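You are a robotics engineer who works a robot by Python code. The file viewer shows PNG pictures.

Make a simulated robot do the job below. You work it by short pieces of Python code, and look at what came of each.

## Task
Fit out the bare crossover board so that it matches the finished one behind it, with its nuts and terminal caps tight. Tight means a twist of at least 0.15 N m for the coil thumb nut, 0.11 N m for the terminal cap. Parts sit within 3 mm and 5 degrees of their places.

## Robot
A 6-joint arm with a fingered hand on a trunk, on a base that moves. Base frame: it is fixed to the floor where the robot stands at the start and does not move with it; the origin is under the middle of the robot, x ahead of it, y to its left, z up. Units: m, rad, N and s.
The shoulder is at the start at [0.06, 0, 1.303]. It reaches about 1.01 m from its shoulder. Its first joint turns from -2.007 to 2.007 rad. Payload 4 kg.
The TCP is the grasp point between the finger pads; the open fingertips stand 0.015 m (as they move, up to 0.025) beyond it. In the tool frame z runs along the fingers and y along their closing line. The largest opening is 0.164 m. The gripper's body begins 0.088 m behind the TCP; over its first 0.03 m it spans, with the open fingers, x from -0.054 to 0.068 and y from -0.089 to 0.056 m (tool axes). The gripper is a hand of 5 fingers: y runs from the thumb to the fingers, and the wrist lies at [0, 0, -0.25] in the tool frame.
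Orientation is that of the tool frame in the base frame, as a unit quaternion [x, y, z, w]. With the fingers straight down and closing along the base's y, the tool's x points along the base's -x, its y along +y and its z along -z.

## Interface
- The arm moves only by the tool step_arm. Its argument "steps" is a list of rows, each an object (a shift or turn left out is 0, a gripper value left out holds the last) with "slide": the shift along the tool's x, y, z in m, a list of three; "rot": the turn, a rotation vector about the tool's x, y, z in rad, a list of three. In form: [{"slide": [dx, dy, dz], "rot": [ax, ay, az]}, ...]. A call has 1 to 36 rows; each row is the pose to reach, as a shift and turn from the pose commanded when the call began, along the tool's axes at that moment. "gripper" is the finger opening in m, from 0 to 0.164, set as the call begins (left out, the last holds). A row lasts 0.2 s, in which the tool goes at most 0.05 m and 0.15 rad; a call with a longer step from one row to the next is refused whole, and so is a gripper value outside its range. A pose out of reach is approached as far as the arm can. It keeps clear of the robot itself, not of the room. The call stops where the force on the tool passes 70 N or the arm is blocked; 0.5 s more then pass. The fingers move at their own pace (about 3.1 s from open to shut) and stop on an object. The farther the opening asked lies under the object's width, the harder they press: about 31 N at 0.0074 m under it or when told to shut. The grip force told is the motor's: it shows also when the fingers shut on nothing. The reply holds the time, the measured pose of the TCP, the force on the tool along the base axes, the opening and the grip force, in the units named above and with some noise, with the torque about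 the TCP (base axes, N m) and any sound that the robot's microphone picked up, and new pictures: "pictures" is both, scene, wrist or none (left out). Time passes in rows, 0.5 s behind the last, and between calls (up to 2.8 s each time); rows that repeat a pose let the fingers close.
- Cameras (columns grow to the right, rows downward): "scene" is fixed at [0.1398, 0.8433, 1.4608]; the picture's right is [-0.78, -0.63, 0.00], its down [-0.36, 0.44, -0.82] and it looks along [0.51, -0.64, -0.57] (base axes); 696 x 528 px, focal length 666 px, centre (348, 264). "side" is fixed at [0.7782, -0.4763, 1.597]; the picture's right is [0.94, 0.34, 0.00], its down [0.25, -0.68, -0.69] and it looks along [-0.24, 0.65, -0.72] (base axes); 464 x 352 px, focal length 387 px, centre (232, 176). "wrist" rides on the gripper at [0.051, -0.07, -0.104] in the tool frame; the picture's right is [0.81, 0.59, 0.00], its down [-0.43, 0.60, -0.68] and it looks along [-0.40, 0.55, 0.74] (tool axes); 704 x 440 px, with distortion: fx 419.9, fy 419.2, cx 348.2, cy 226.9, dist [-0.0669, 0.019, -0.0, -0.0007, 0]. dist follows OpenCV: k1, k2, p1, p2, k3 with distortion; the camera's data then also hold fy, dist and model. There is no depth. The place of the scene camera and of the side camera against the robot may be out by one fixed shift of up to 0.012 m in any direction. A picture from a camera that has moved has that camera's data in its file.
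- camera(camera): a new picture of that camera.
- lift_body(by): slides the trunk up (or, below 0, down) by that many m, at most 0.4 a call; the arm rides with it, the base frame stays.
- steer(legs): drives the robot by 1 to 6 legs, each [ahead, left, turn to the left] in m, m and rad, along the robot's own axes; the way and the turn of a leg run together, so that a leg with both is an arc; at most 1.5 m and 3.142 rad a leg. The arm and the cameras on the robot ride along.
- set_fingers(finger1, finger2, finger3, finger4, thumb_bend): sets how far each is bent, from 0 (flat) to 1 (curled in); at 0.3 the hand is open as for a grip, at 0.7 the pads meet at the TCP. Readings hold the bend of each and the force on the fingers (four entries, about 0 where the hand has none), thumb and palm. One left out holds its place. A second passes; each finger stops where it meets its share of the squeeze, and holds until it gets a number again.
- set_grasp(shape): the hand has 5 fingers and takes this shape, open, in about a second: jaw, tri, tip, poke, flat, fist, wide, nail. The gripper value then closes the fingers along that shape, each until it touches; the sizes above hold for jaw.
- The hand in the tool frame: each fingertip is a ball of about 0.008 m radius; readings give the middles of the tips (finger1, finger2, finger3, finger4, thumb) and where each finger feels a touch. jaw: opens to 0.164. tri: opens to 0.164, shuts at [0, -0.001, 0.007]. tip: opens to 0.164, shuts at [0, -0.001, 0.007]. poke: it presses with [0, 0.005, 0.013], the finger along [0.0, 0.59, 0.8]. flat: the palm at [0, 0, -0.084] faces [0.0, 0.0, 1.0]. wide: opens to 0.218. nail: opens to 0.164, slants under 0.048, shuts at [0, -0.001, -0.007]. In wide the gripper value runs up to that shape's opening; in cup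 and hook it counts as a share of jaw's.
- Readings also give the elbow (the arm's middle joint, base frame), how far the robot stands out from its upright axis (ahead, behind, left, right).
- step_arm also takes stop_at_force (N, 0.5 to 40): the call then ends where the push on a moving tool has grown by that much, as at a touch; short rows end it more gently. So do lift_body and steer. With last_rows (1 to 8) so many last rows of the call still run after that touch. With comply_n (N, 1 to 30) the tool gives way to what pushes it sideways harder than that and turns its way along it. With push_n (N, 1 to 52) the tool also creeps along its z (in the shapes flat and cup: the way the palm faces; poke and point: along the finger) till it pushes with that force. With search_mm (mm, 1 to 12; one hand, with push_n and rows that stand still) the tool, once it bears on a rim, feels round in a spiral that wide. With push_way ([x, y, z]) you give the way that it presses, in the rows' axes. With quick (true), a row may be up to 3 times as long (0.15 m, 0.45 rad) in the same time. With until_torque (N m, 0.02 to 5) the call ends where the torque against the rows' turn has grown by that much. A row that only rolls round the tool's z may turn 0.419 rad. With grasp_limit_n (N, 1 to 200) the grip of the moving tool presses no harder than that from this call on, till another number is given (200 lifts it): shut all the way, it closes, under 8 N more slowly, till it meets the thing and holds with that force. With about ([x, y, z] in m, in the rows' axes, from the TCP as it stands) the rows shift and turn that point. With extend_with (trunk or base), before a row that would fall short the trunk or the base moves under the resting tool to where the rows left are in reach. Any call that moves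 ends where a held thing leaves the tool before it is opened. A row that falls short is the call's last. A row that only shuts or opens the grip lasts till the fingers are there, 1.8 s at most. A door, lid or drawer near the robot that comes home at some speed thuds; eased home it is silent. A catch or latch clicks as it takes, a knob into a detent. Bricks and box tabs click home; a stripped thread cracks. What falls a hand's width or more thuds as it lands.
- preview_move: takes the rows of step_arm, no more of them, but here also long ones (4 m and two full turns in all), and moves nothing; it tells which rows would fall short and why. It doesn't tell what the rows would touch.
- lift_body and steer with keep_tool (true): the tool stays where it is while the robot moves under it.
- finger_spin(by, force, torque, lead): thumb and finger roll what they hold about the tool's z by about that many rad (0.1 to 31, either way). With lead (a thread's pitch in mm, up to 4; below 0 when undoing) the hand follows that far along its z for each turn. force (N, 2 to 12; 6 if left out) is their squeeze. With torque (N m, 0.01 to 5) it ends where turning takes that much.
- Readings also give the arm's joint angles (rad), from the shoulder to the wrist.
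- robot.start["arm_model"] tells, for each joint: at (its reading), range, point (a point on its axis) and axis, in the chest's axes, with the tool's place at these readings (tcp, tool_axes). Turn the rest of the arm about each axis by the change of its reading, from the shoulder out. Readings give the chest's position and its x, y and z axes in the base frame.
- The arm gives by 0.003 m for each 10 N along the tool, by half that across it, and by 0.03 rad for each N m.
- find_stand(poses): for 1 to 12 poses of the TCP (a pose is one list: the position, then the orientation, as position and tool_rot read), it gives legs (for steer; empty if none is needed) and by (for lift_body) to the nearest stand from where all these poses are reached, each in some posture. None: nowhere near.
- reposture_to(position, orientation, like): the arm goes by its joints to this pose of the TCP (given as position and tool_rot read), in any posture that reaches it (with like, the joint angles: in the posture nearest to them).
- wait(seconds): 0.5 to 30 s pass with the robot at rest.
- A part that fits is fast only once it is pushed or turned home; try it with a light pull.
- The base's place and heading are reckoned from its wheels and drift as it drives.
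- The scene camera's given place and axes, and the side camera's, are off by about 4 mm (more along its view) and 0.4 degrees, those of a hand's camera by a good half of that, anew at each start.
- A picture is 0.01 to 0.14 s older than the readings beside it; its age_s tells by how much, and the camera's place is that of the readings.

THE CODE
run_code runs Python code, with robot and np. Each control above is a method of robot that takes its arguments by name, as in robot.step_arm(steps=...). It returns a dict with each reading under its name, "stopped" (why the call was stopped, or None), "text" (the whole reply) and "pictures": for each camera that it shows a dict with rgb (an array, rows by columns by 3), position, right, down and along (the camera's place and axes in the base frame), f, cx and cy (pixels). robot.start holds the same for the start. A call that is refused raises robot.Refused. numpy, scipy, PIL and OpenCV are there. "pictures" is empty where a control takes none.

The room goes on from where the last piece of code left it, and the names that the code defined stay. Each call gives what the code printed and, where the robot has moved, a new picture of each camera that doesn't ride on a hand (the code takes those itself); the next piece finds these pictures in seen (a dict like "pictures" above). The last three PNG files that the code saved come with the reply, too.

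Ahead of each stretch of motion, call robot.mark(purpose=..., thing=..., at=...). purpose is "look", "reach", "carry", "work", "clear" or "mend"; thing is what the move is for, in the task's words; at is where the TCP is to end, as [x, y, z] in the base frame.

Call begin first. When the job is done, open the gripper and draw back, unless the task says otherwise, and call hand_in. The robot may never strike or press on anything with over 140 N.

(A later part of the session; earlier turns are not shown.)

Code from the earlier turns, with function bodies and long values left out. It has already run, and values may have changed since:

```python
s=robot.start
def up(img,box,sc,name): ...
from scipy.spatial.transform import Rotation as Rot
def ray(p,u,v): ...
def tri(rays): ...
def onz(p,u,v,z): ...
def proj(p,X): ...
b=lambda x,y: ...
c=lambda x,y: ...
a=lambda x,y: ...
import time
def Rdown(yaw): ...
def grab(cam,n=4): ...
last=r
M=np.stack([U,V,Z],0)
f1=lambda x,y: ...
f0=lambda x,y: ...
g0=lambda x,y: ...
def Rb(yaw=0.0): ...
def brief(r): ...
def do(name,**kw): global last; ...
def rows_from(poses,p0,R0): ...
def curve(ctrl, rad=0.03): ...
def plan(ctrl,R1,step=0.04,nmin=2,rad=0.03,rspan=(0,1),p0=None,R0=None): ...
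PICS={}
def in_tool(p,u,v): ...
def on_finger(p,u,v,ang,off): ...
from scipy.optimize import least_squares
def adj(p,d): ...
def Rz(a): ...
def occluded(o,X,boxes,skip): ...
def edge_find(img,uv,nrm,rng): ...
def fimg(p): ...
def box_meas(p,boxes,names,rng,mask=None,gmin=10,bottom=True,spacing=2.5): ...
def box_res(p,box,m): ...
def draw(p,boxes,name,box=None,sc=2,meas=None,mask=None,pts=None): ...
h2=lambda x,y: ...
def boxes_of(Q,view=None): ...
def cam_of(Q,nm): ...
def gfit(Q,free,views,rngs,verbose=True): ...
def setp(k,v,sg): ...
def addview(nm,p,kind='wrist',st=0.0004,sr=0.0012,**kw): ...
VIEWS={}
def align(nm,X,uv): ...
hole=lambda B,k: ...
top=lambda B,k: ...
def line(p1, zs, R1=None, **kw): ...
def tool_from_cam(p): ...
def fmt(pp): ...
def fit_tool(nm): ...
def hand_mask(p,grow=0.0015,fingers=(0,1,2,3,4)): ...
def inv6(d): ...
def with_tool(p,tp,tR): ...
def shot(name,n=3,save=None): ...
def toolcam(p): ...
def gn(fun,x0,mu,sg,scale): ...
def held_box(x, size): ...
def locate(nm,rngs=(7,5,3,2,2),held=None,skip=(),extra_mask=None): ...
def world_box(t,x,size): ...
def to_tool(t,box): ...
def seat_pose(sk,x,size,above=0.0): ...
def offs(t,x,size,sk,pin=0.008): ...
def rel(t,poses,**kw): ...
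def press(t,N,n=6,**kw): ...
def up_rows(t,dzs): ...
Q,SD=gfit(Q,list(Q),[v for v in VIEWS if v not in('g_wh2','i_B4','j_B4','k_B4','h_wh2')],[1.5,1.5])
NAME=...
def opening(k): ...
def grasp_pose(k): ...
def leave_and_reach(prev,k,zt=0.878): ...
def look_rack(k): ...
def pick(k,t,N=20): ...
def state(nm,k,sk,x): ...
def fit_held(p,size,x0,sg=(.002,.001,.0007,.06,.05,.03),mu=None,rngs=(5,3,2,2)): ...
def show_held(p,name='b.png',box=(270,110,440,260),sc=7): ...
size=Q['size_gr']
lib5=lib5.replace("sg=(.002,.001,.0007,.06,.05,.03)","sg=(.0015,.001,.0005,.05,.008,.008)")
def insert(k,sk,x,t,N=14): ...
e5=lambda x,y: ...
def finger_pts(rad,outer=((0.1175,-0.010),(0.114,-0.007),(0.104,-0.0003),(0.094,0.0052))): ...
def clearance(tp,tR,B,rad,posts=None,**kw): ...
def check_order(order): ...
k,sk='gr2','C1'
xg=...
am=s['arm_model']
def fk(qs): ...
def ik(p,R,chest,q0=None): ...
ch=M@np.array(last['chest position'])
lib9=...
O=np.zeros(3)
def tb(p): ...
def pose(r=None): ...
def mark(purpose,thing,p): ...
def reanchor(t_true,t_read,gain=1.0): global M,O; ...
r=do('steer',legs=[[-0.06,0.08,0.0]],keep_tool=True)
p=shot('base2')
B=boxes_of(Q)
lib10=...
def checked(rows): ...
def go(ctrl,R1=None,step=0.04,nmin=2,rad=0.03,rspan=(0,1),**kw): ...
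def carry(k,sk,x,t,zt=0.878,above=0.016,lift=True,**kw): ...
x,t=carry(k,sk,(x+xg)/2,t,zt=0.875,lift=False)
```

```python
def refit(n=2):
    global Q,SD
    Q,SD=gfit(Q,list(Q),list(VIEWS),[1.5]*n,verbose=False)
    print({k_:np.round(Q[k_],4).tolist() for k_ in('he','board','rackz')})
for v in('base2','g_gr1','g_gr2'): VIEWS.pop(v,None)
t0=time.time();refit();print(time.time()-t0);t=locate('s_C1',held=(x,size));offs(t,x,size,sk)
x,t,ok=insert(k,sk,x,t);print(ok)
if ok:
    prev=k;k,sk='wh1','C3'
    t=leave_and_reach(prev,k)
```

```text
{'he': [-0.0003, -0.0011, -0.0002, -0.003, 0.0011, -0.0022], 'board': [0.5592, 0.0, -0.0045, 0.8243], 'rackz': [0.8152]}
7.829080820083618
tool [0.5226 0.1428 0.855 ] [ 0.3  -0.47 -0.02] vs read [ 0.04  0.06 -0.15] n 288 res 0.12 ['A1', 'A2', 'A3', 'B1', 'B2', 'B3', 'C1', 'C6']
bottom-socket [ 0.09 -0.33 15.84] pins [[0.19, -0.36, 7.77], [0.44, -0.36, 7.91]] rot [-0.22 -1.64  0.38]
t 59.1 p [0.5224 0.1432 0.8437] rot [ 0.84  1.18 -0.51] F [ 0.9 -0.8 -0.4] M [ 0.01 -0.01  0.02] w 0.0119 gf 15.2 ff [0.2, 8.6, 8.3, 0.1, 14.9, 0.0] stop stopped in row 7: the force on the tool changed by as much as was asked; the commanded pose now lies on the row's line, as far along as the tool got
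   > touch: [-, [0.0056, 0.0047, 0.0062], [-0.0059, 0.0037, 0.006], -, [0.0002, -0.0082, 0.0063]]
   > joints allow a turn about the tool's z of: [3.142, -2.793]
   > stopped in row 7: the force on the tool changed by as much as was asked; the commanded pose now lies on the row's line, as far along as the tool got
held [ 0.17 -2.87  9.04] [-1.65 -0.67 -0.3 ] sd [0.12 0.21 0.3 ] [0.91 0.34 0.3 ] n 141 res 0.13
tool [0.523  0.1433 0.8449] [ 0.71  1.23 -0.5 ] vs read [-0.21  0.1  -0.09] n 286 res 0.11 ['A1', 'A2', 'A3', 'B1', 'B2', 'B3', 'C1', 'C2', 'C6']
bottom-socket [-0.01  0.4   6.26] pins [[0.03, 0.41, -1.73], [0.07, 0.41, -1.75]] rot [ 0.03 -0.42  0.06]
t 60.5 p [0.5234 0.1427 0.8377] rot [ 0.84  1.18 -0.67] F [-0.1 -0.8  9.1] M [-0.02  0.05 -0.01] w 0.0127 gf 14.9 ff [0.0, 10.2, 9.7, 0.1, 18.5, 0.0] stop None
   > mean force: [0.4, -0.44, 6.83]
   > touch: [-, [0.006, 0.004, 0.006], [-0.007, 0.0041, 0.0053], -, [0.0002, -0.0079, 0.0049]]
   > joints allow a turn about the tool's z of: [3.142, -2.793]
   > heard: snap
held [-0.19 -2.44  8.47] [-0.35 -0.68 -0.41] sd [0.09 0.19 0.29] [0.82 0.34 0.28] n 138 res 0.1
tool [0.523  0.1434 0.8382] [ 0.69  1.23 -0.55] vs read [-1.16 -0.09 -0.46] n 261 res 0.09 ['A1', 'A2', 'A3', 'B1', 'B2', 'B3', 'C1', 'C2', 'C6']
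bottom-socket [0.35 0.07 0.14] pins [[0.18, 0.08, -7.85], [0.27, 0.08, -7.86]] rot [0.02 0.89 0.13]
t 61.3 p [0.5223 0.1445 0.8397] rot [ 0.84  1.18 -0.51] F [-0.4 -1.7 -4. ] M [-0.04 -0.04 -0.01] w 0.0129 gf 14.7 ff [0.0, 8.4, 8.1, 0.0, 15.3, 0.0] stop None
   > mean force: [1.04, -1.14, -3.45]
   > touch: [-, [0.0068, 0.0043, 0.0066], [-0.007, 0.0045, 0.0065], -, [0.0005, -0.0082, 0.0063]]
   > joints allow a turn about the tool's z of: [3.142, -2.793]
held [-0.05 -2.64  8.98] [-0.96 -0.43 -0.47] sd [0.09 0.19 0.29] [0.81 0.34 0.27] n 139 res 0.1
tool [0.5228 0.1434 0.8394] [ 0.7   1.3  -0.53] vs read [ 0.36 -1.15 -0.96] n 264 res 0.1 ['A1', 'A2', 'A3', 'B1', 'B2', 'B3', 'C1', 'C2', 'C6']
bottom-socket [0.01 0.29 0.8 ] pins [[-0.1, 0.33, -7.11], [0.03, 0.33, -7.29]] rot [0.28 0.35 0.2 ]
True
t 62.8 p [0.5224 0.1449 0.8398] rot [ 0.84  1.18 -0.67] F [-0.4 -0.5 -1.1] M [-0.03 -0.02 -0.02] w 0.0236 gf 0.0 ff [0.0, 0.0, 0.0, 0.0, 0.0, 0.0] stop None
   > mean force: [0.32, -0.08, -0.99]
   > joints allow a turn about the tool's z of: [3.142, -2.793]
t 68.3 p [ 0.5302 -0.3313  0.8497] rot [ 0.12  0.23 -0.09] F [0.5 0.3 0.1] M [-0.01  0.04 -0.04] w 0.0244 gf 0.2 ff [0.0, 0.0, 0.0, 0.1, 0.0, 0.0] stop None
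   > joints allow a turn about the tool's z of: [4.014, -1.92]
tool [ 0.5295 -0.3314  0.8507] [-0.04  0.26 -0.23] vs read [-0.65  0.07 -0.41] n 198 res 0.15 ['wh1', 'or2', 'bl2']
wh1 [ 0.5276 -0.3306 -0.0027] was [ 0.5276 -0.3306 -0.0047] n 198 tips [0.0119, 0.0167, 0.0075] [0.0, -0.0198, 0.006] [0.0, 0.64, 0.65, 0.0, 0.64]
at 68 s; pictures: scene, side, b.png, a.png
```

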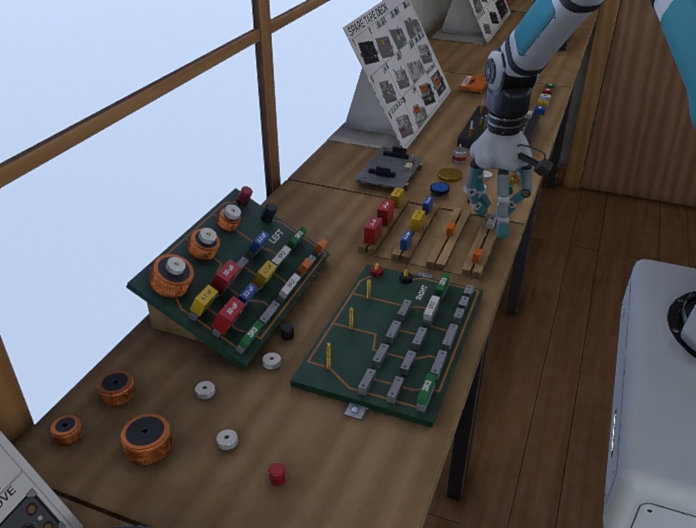

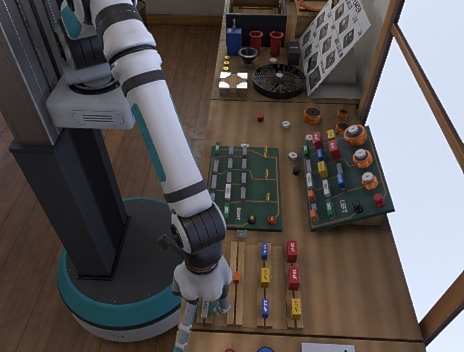

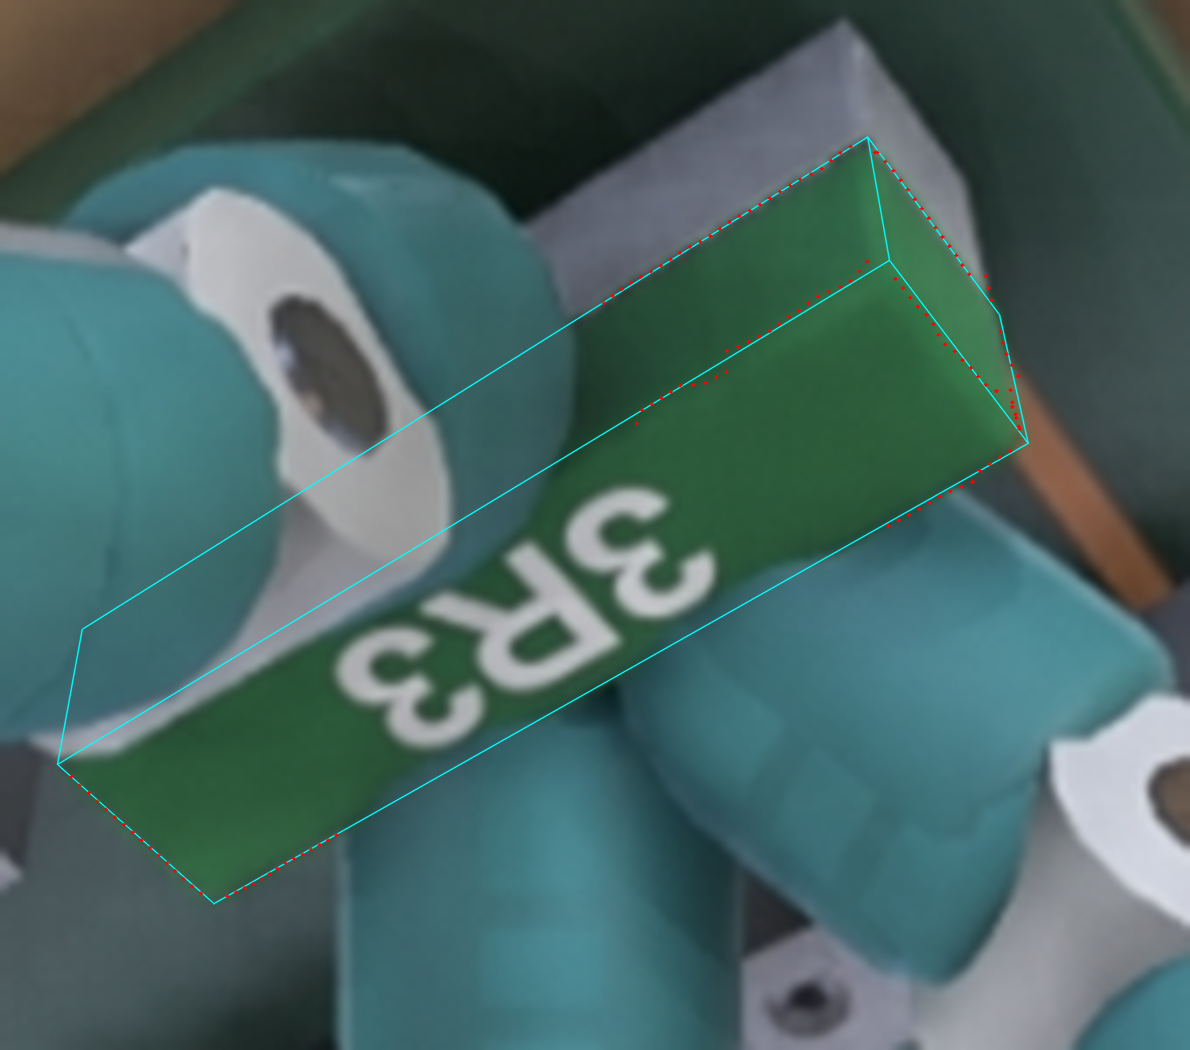

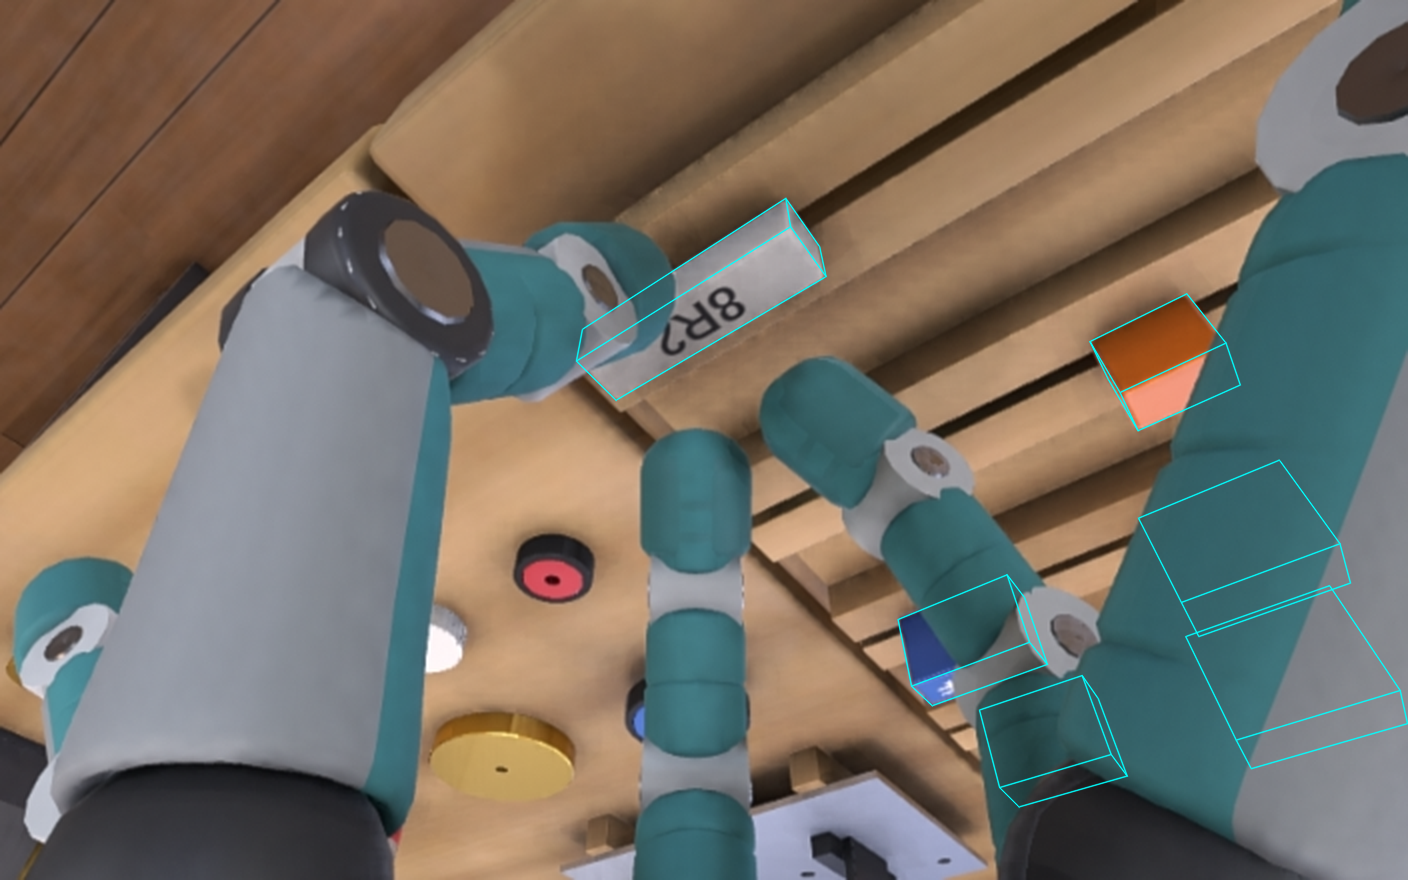

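```python
def fit_part(k,sk,t,N=15):
    global x
    res=pick(k,t,N=N)
    if not res: return t,False
    x,t=res;xg=x.copy();VIEWS.pop('g_'+k,None)
    x,t=carry(k,sk,x,t)
    if np.abs(x[:3]-xg[:3]).max()>0.0012 or np.abs(np.degrees(x[3:]-xg[3:])).max()>4.5: print('CHECK the part in the hand');return t,False
    x,t,ok=insert(k,sk,x,t);return t,ok
t,ok=fit_part(k,sk,t);print(ok)
if ok:
    prev=k;k,sk='or1','C4'
    t=leave_and_reach(prev,k)
```

```text
t 69.7 p [ 0.5309 -0.3311  0.8307] rot [ 0.07 -0.09 -0.35] F [-0.  -0.7 -0.8] M [-0.02 -0.02  0.01] w 0.0244 gf 0.0 ff [0.0, 0.0, 0.0, 0.0, 0.1, 0.1] stop None
   > joints allow a turn about the tool's z of: [4.014, -1.92]
t 70.8 p [ 0.5309 -0.3309  0.8309] rot [ 0.07 -0.09 -0.35] F [-0.6 -0.2 -0.6] M [-0.01 -0.02  0.  ] w 0.0115 gf 15.4 ff [0.0, 6.4, 6.0, 0.1, 10.0, 0.1] stop None
   > mean force: [-0.12, -0.17, 0.06]
   > touch: [-, [0.0055, 0.0053, 0.0059], [-0.0062, 0.0045, 0.0058], -, [0.0003, -0.0079, 0.0059]]
   > joints allow a turn about the tool's z of: [4.014, -1.92]
[0.09, 0.68, 0.68, 0.09, 0.67] [[0.1099, -0.0351, -0.0089], [0.0074, 0.0099, 0.0058], [-0.0065, 0.0096, 0.0061], [-0.1097, -0.0354, -0.0079], [-0.0001, -0.0131, 0.0059]]
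held [ 0.28 -2.57 10.15] [0.15 0.13 0.35] sd [0.08 0.13 0.2 ] [0.43 0.25 0.18] n 147 res 0.1
tool [ 0.5301 -0.3309  0.8313] [ 0.15 -0.07 -0.33] vs read [-1.05 -0.51 -0.23] n 47 res 0.21 ['or2', 'bl2']
t 75.2 p [0.5204 0.0183 0.8544] rot [-0.09 -0.07  0.23] F [0. 0. 0.] M [-0.01 -0.01  0.04] w 0.0115 gf 14.5 ff [0.0, 8.8, 8.3, 0.1, 14.6, 0.1] stop None
   > touch: [-, [0.0048, 0.0048, 0.0057], [-0.0059, 0.0047, 0.0059], -, [-0.0002, -0.0081, 0.0066]]
   > joints allow a turn about the tool's z of: [3.491, -2.443]
[0.27, 0.69, 0.69, 0.27, 0.67]
held [ 0.25 -2.71  9.7 ] [-0.5  -0.33  0.34] sd [0.08 0.13 0.2 ] [0.48 0.3  0.2 ] n 142 res 0.1
tool [0.521  0.0182 0.8531] [-0.05 -0.18  0.2 ] vs read [ 0.1  -0.04 -0.97] n 593 res 0.13 ['A3', 'A4', 'B2', 'B3', 'B4', 'B5', 'C2', 'C3', 'bl1', 'rd1', 'wh2', 'gr1']
bottom-socket [-1.04 -1.23 13.67] pins [[-0.98, -1.28, 5.55], [-0.9, -1.28, 5.79]] rot [-0.38 -0.67  0.12]
t 77.0 p [0.5231 0.0197 0.8451] rot [0.17 0.55 0.16] F [ 0.9 -0.7 -1.3] M [ 0.01 -0.01  0.02] w 0.0114 gf 14.9 ff [0.0, 8.5, 8.2, 0.0, 14.0, 0.0] stop stopped in row 6: the force on the tool changed by as much as was asked; the commanded pose now lies on the row's line, as far along as the tool got
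   > touch: [-, [0.0055, 0.0048, 0.0067], [-0.0062, 0.0047, 0.007], -, [0.0001, -0.0079, 0.0066]]
   > joints allow a turn about the tool's z of: [3.491, -2.443]
   > stopped in row 6: the force on the tool changed by as much as was asked; the commanded pose now lies on the row's line, as far along as the tool got
held [ 0.26 -2.8   9.85] [-0.81 -0.2   0.8 ] sd [0.08 0.13 0.19] [0.48 0.29 0.2 ] n 145 res 0.1
tool [0.5225 0.0192 0.8454] [0.25 0.52 0.19] vs read [-0.7  -0.48 -0.21] n 557 res 0.13 ['A3', 'A4', 'B2', 'B3', 'B4', 'B5', 'C2', 'C3', 'bl1', 'rd1', 'wh2', 'gr1']
bottom-socket [ 0.22 -0.17  5.86] pins [[0.38, -0.16, -2.13], [0.14, -0.16, -2.16]] rot [ 0.04 -0.28 -0.36]
t 78.5 p [0.5232 0.0194 0.8388] rot [0.07 0.48 0.16] F [-0.2  1.1  9.1] M [-0.    0.09 -0.02] w 0.0115 gf 15.2 ff [0.0, 10.0, 9.6, 0.0, 17.8, 0.1] stop None
   > mean force: [-1.03, -0.28, 7.07]
   > touch: [-, [0.0057, 0.0031, 0.0059], [-0.0057, 0.0042, 0.006], -, [-0.0008, -0.0081, 0.0062]]
   > joints allow a turn about the tool's z of: [3.491, -2.443]
   > heard: snap
held [ 0.26 -2.78  9.08] [-0.61 -0.77  0.9 ] sd [0.08 0.13 0.2 ] [0.48 0.29 0.2 ] n 143 res 0.14
tool [0.5228 0.0192 0.8386] [0.22 0.43 0.22] vs read [-0.47 -0.28 -0.04] n 509 res 0.15 ['A3', 'A4', 'B2', 'B3', 'B4', 'B5', 'C2', 'C3', 'C4', 'bl1', 'wh2', 'gr1']
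bottom-socket [ 0.59 -0.19 -0.09] pins [[0.75, -0.27, -8.27], [0.47, -0.26, -7.91]] rot [-0.56 -0.17 -0.42]
t 79.4 p [0.5214 0.0196 0.8393] rot [0.1  0.64 0.16] F [-0.7  0.7 -3.3] M [ 0.07 -0.04 -0.03] w 0.0116 gf 15.0 ff [0.0, 8.9, 7.8, 0.1, 14.6, 0.0] stop None
   > mean force: [-0.11, 0.58, -2.57]
   > touch: [-, [0.0058, 0.0038, 0.0058], [-0.0054, 0.0042, 0.005], -, [0.0004, -0.0076, 0.0063]]
   > joints allow a turn about the tool's z of: [3.491, -2.443]
held [ 0.41 -3.05  9.74] [-1.4  -0.85  0.88] sd [0.08 0.13 0.2 ] [0.46 0.29 0.19] n 144 res 0.08
tool [0.5226 0.0192 0.8397] [0.29 0.55 0.21] vs read [ 0.61 -0.49  0.1 ] n 512 res 0.15 ['A3', 'A4', 'B2', 'B3', 'B4', 'B5', 'C2', 'C3', 'C4', 'bl1', 'wh2', 'gr1']
bottom-socket [0.18 0.   0.35] pins [[0.43, -0.08, -7.83], [0.17, -0.08, -7.47]] rot [-0.56 -0.85 -0.4 ]
True
t 80.9 p [0.5225 0.0186 0.8415] rot [0.17 0.55 0.16] F [ 0.1 -0.3  0.3] M [-0.01  0.    0.03] w 0.0241 gf 0.1 ff [0.0, 0.0, 0.0, 0.0, 0.0, 0.0] stop None
   > mean force: [-0.08, 0.39, -0.7]
   > joints allow a turn about the tool's z of: [3.491, -2.443]
t 84.0 p [ 0.5295 -0.194   0.8557] rot [-0.12 -0.23 -0.25] F [-0.1  0.9 -0.3] M [ 0.01 -0.03 -0.01] w 0.0241 gf 0.0 ff [0.0, 0.0, 0.0, 0.1, 0.0, 0.0] stop None
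   > joints allow a turn about the tool's z of: [3.84, -2.094]
tool [ 0.5299 -0.1936  0.8556] [-0.09 -0.26 -0.27] vs read [ 0.07 -0.22 -0.13] n 380 res 0.2 ['B5', 'or1', 'or2', 'bl1', 'ye1', 'bl2', 'rd2', 'gr1']
or1 [ 0.5271 -0.1937 -0.0075] was [ 0.5283 -0.1949 -0.0043] n 59 tips [0.0122, 0.015, 0.0065] [0.0004, -0.0203, 0.0058] [0.0, 0.64, 0.64, 0.0, 0.64]
at 84 s; pictures: scene, side, b.png, a.png
```

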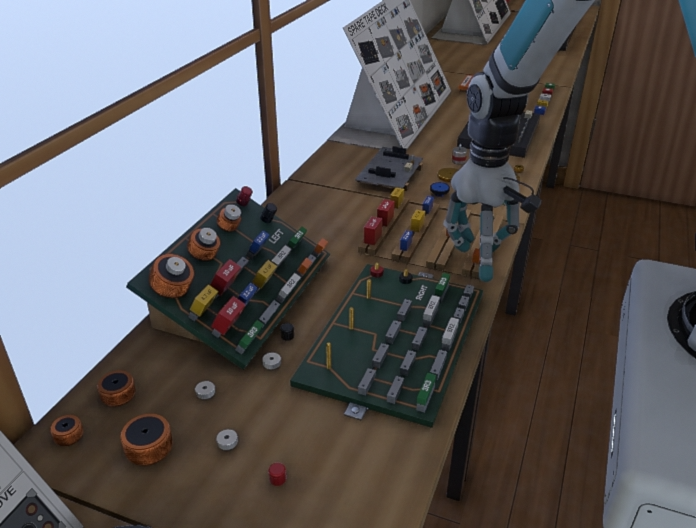

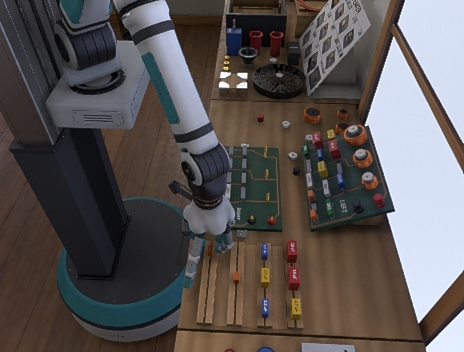

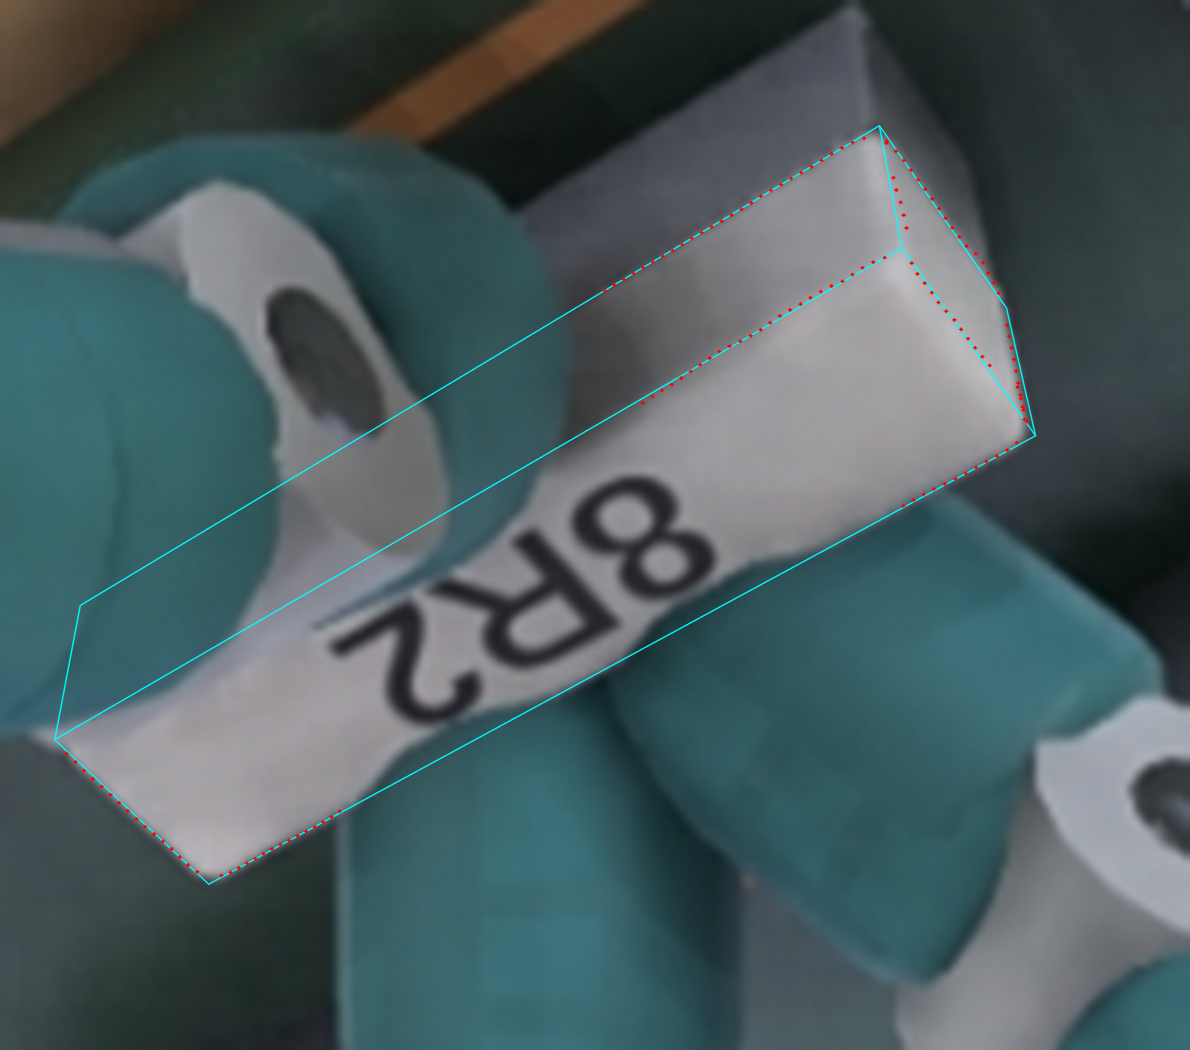

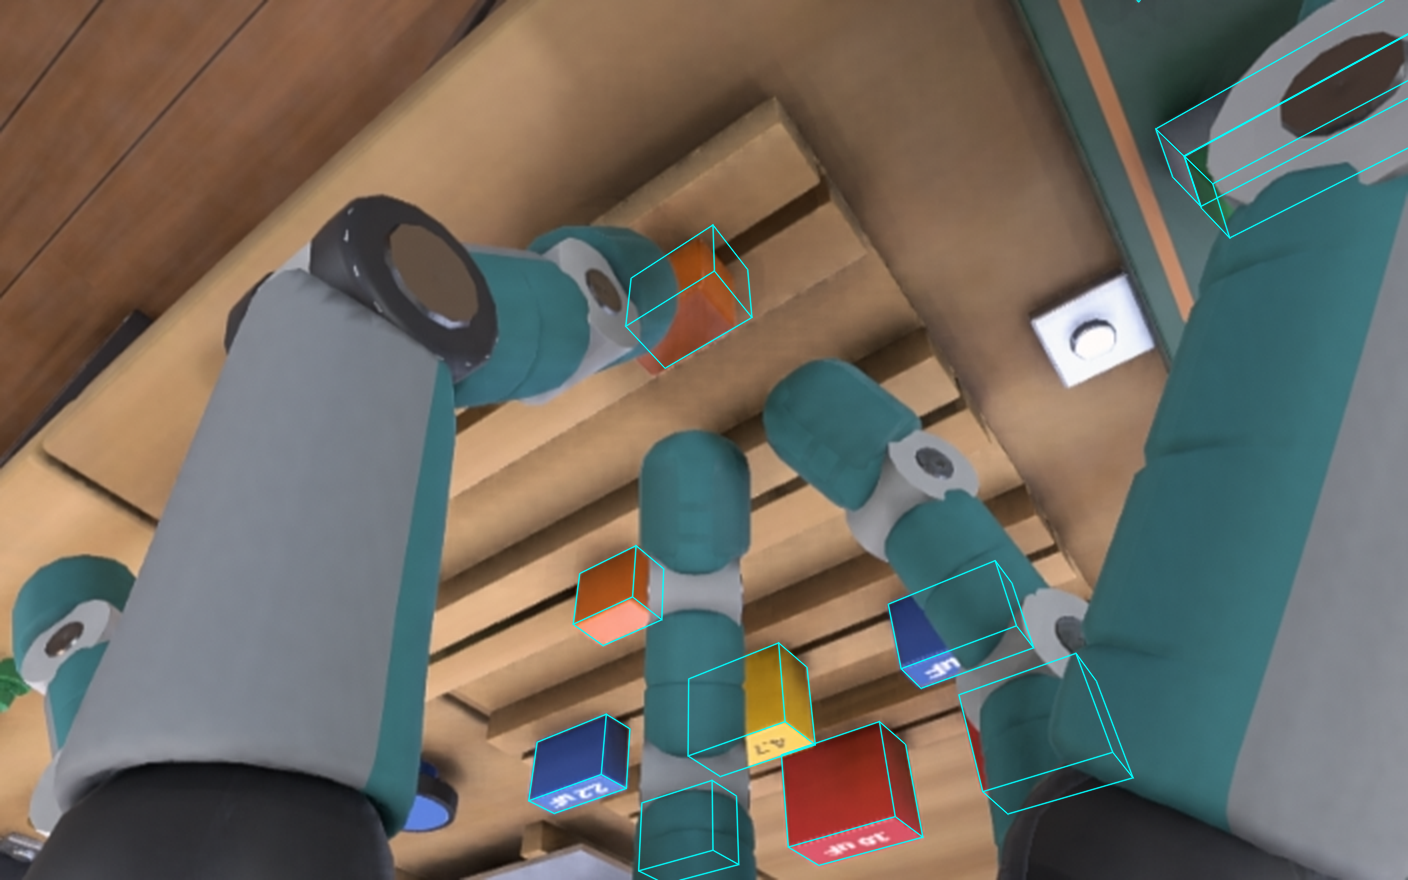

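```python
def refit_rack(k,nm,guess,rngs=(4,3,2,2),sg=(.002,.002,.03)):
    pc=cam_of(Q,nm);Q['p_'+k]=np.array(guess,float);old=Q['p_'+k].copy()
    for rng in rngs:
        B=boxes_of(Q);m=box_meas(pc,B,[k],rng,VIEWS[nm]['mask'],gmin=3,spacing=1.0).get(k)
        f=lambda y:box_res(pc,(np.r_[y[:2],B[k][0][2]],Rz(y[2]),B[k][2]),m)
        Q['p_'+k],sd,res=gn(f,Q['p_'+k],old,np.array(sg),0.3*rng)
    print(k,Q['p_'+k],sd,len(res),np.median(np.abs(res)))
    draw(pc,{k:boxes_of(Q)[k]},'a.png',box=(290,90,410,210),sc=8,meas={k:m})
pc=cam_of(Q,'h_or1');print(onz(pc,*h2(654,374),0.8319),onz(pc,*h2(738,322),0.8319))
refit_rack('or1','h_or1',[0.5275,-0.1975,0.0])
up(PICS['h_or1']['rgb'],(290,90,410,210),8,'b.png')
for nm,vw in VIEWS.items():
    if nm!='h_or1' and 'or1' in vw['rack']: vw['rack'].remove('or1')
```

```text
[ 0.5328 -0.206   0.8319] [ 0.5324 -0.1865  0.8319]
or1 [ 0.5271 -0.197  -0.0073] [0.0001 0.0001 0.0113] 142 0.24434075783707393
at 84 s; pictures: a.png, b.png
```

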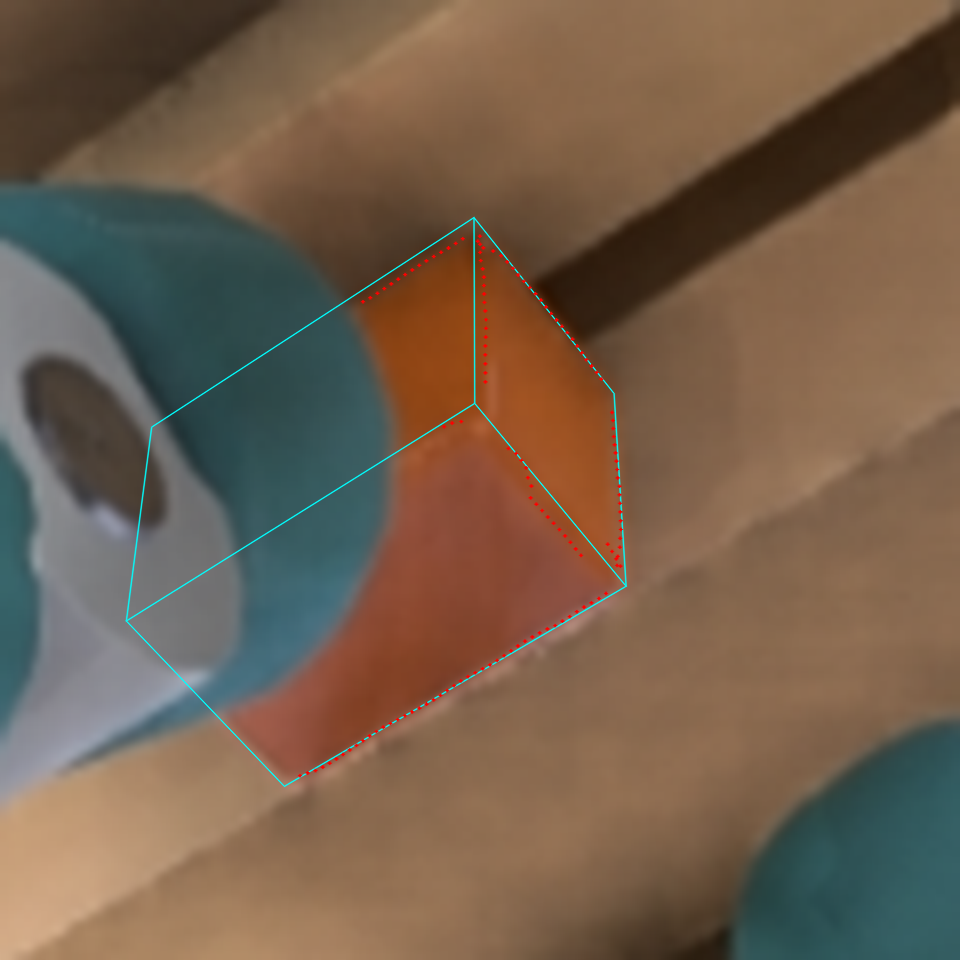

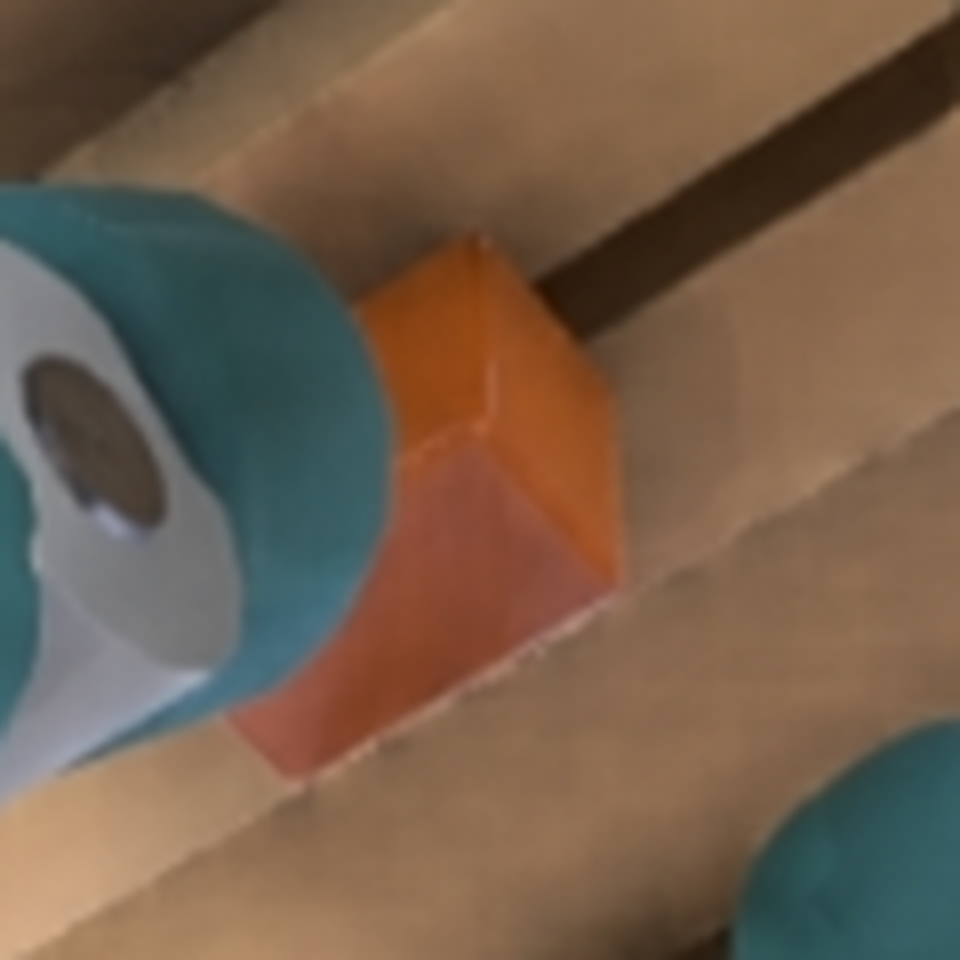

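```python
Q['p_or1']=np.array([0.5277,-0.1970,-0.004])
lib5=lib5.replace("axis=1)>0.0105","axis=1)>(0.0105 if size[1]>0.025 else 0.0092)");open('lib5.py','w').write(lib5);exec(lib5)
size=Q['size_or']
res=pick(k,t,N=15)
if res:
    x,t=res;xg=x.copy();VIEWS.pop('g_'+k,None);show_held(PICS['g_'+k],'c.png',box=(300,120,420,240),sc=8)
    x,t=carry(k,sk,x,t);show_held(PICS['s_'+sk],'b.png',box=(300,100,420,240),sc=8)
```

```text
t 85.6 p [ 0.5299 -0.1977  0.8306] rot [-0.2   0.28 -0.25] F [-0.   0.5  0.4] M [ 0.01  0.02 -0.01] w 0.0241 gf 0.0 ff [0.0, 0.0, 0.0, 0.0, 0.0, 0.0] stop None
   > joints allow a turn about the tool's z of: [3.84, -2.094]
t 86.7 p [ 0.5301 -0.1977  0.8308] rot [-0.2   0.28 -0.25] F [-0.5 -0.5  0.3] M [-0.03 -0.01 -0.02] w 0.0115 gf 15.2 ff [0.1, 5.5, 5.8, 0.0, 10.0, 0.0] stop None
   > mean force: [0.07, 0.2, 0.21]
   > touch: [-, [0.0074, 0.0043, 0.0056], [-0.0056, 0.0051, 0.006], -, [-0.0004, -0.0086, 0.0055]]
   > joints allow a turn about the tool's z of: [3.84, -2.094]
[0.0, 0.68, 0.68, 0.08, 0.67] [[0.1109, -0.0355, -0.0087], [0.0071, 0.0096, 0.0062], [-0.0068, 0.0108, 0.0061], [-0.109, -0.035, -0.0073], [-0.0003, -0.0136, 0.0056]]
held [-1.08 -1.67  8.52] [-0.96  1.05  0.26] sd [0.16 0.25 0.32] [1.13 0.37 0.41] n 64 res 0.32
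tool [ 0.5294 -0.1959  0.8321] [-0.24  0.19 -0.33] vs read [-0.53  0.57  0.76] n 241 res 0.15 ['B5', 'C6', 'or2', 'bl1', 'ye1', 'bl2', 'rd2', 'gr1']
t 89.0 p [ 0.521  -0.0334  0.8575] rot [-0.27  0.37 -0.25] F [ 0.5  0.7 -0.2] M [-0.04  0.02 -0.01] w 0.0119 gf 15.6 ff [0.0, 7.2, 8.0, 0.1, 13.8, 0.0] stop None
   > touch: [-, [0.0062, 0.0043, 0.0064], [-0.0063, 0.0046, 0.0057], -, [0.0011, -0.0075, 0.0064]]
   > joints allow a turn about the tool's z of: [3.491, -2.443]
[0.27, 0.68, 0.68, 0.27, 0.67]
held [-1.19 -1.6   8.05] [-0.35  1.83  0.42] sd [0.16 0.24 0.31] [1.12 0.36 0.42] n 63 res 0.26
tool [ 0.5216 -0.0326  0.8572] [-0.29  0.07 -0.32] vs read [ 0.06  0.43 -0.75] n 820 res 0.22 ['A3', 'A4', 'B3', 'B4', 'B5', 'C3', 'C4', 'bl1', 'rd1', 'rd2', 'wh2', 'gr1', 'wh1']
bottom-socket [ 0.85 -0.31 16.45] pins [[0.94, -0.1, 8.61], [0.84, -0.09, 8.29]] rot [ 1.54 -0.29 -0.48]
at 89 s; pictures: scene, side, c.png, a.png, b.png
```

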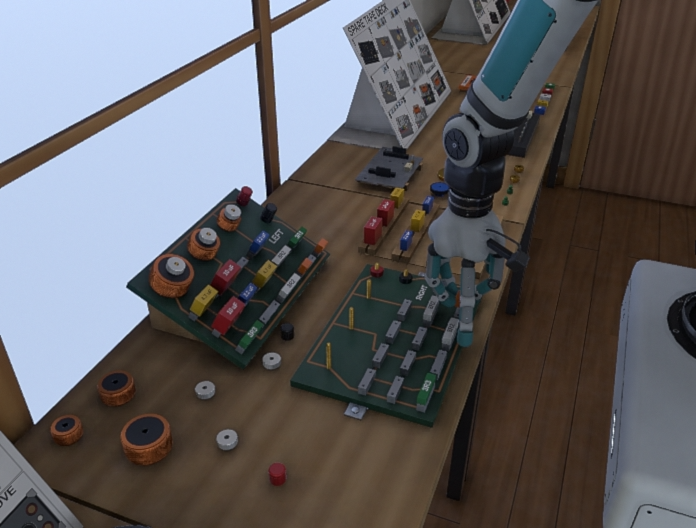

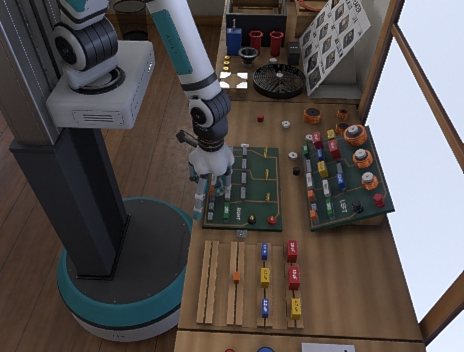

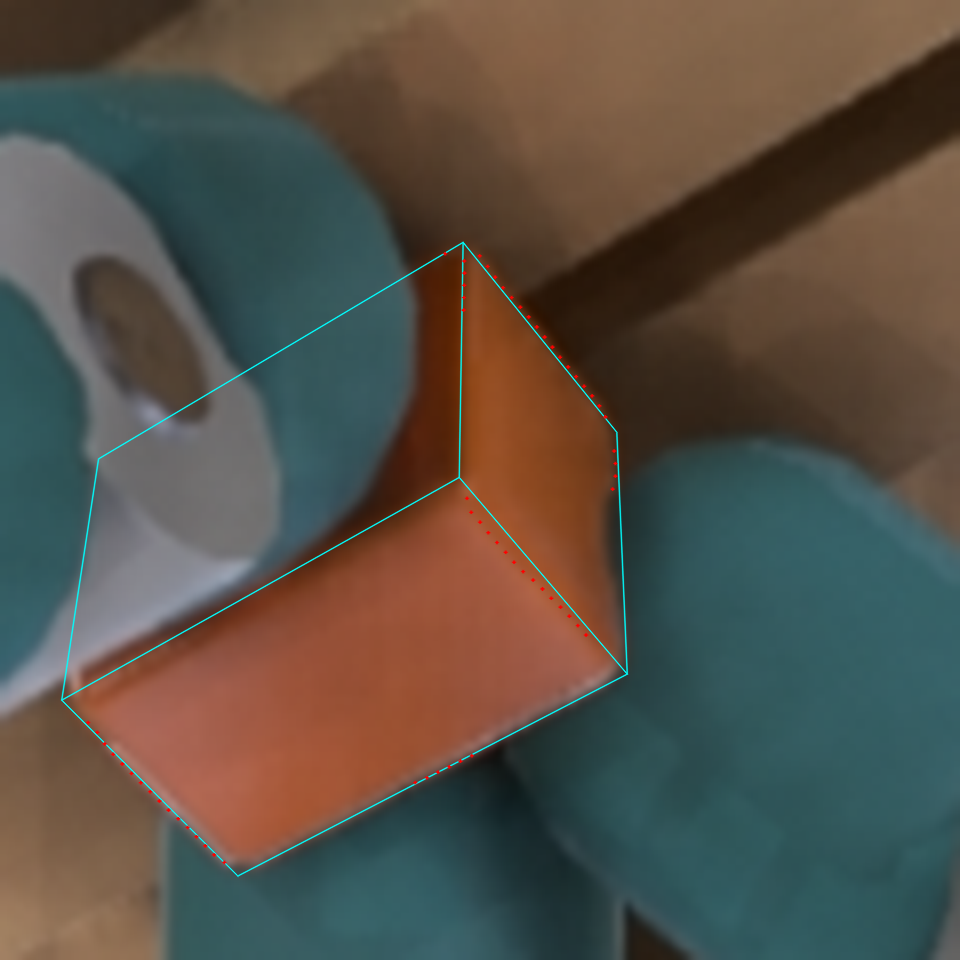

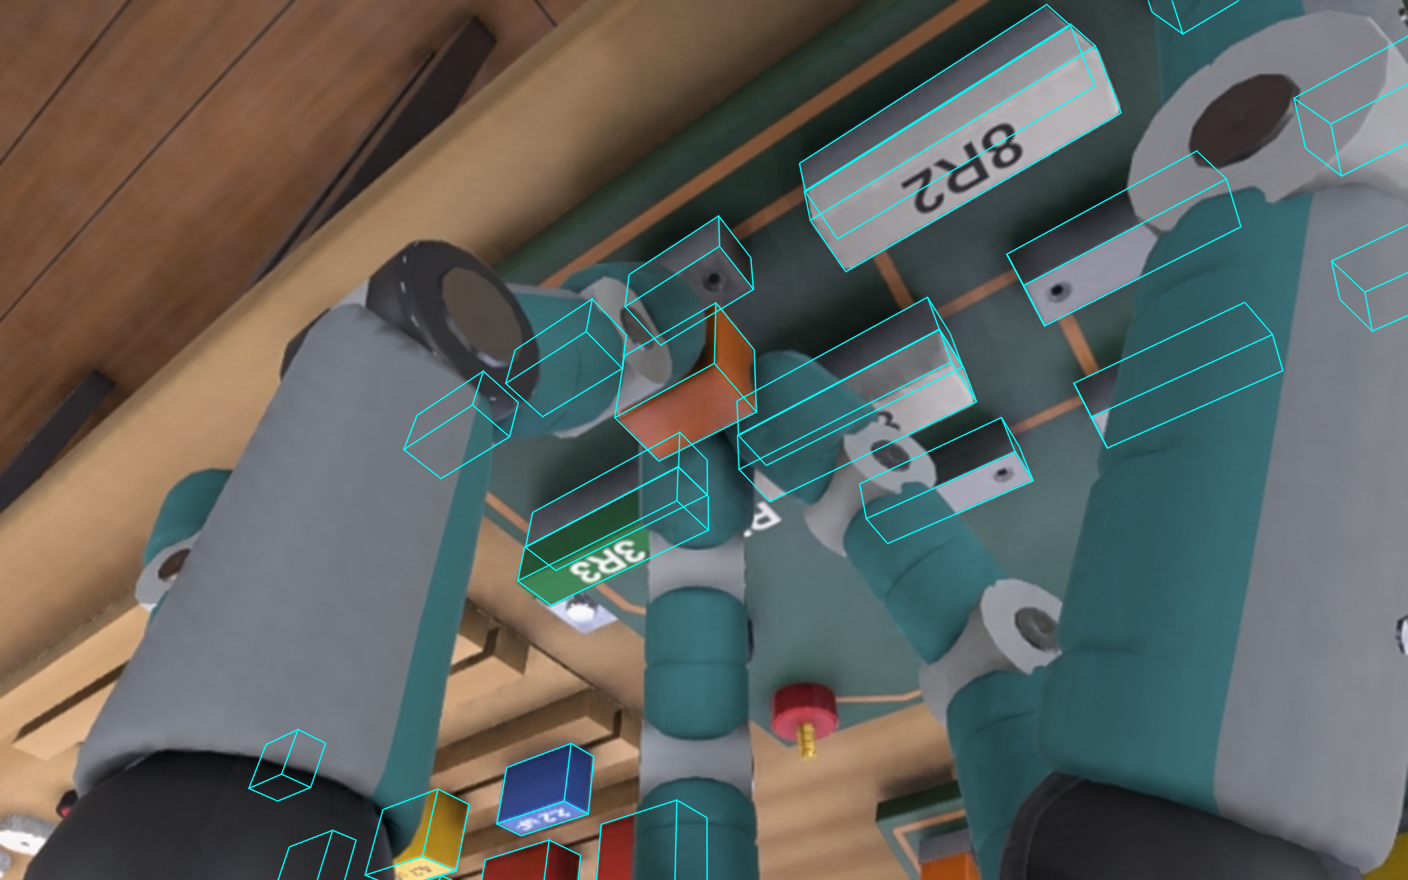

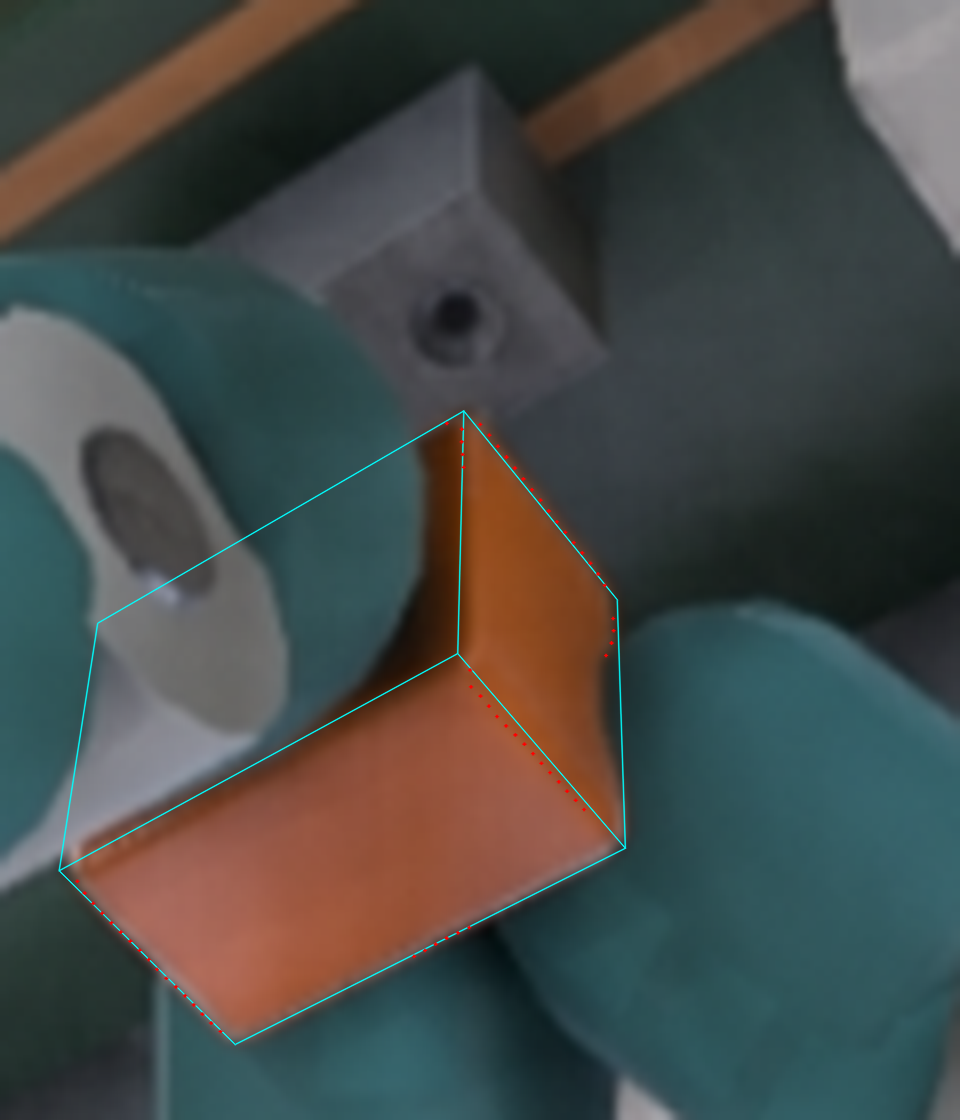

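```python
x=(x+xg)/2;x[4]*=0.4;x[1]-=0.0002
x,t,ok=insert(k,sk,x,t);print(ok)
if ok:
    prev=k;k,sk='or2','C6'
    t=leave_and_reach(prev,k)
```

```text
t 90.8 p [ 0.5205 -0.0323  0.8485] rot [-0.54  1.31  0.32] F [1.5 0.6 0.5] M [ 0.02 -0.02 -0.04] w 0.011 gf 15.3 ff [0.0, 8.3, 8.4, 0.0, 14.6, 0.1] stop stopped in row 6: the force on the tool changed by as much as was asked; the commanded pose now lies on the row's line, as far along as the tool got
   > touch: [-, [0.0074, 0.0051, 0.0064], [-0.0074, 0.0044, 0.006], -, [-0.0003, -0.0078, 0.0063]]
   > joints allow a turn about the tool's z of: [3.491, -2.443]
   > stopped in row 6: the force on the tool changed by as much as was asked; the commanded pose now lies on the row's line, as far along as the tool got
held [-0.92 -2.05  7.74] [-1.05  1.43  0.51] sd [0.15 0.23 0.3 ] [1.17 0.37 0.42] n 67 res 0.24
tool [ 0.5214 -0.0325  0.8485] [-0.64  1.04  0.26] vs read [ 0.9   0.28 -0.35] n 791 res 0.24 ['A3', 'A4', 'B3', 'B4', 'B5', 'C3', 'C4', 'C5', 'bl1', 'rd1', 'rd2', 'wh2', 'gr1', 'wh1']
bottom-socket [ 0.09 -0.14  8.1 ] pins [[0.09, -0.03, 0.18], [0.09, -0.03, 0.01]] rot [ 0.8  -0.01  0.  ]
NOT ENTERED
False
at 91 s; pictures: scene, side, b.png
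```

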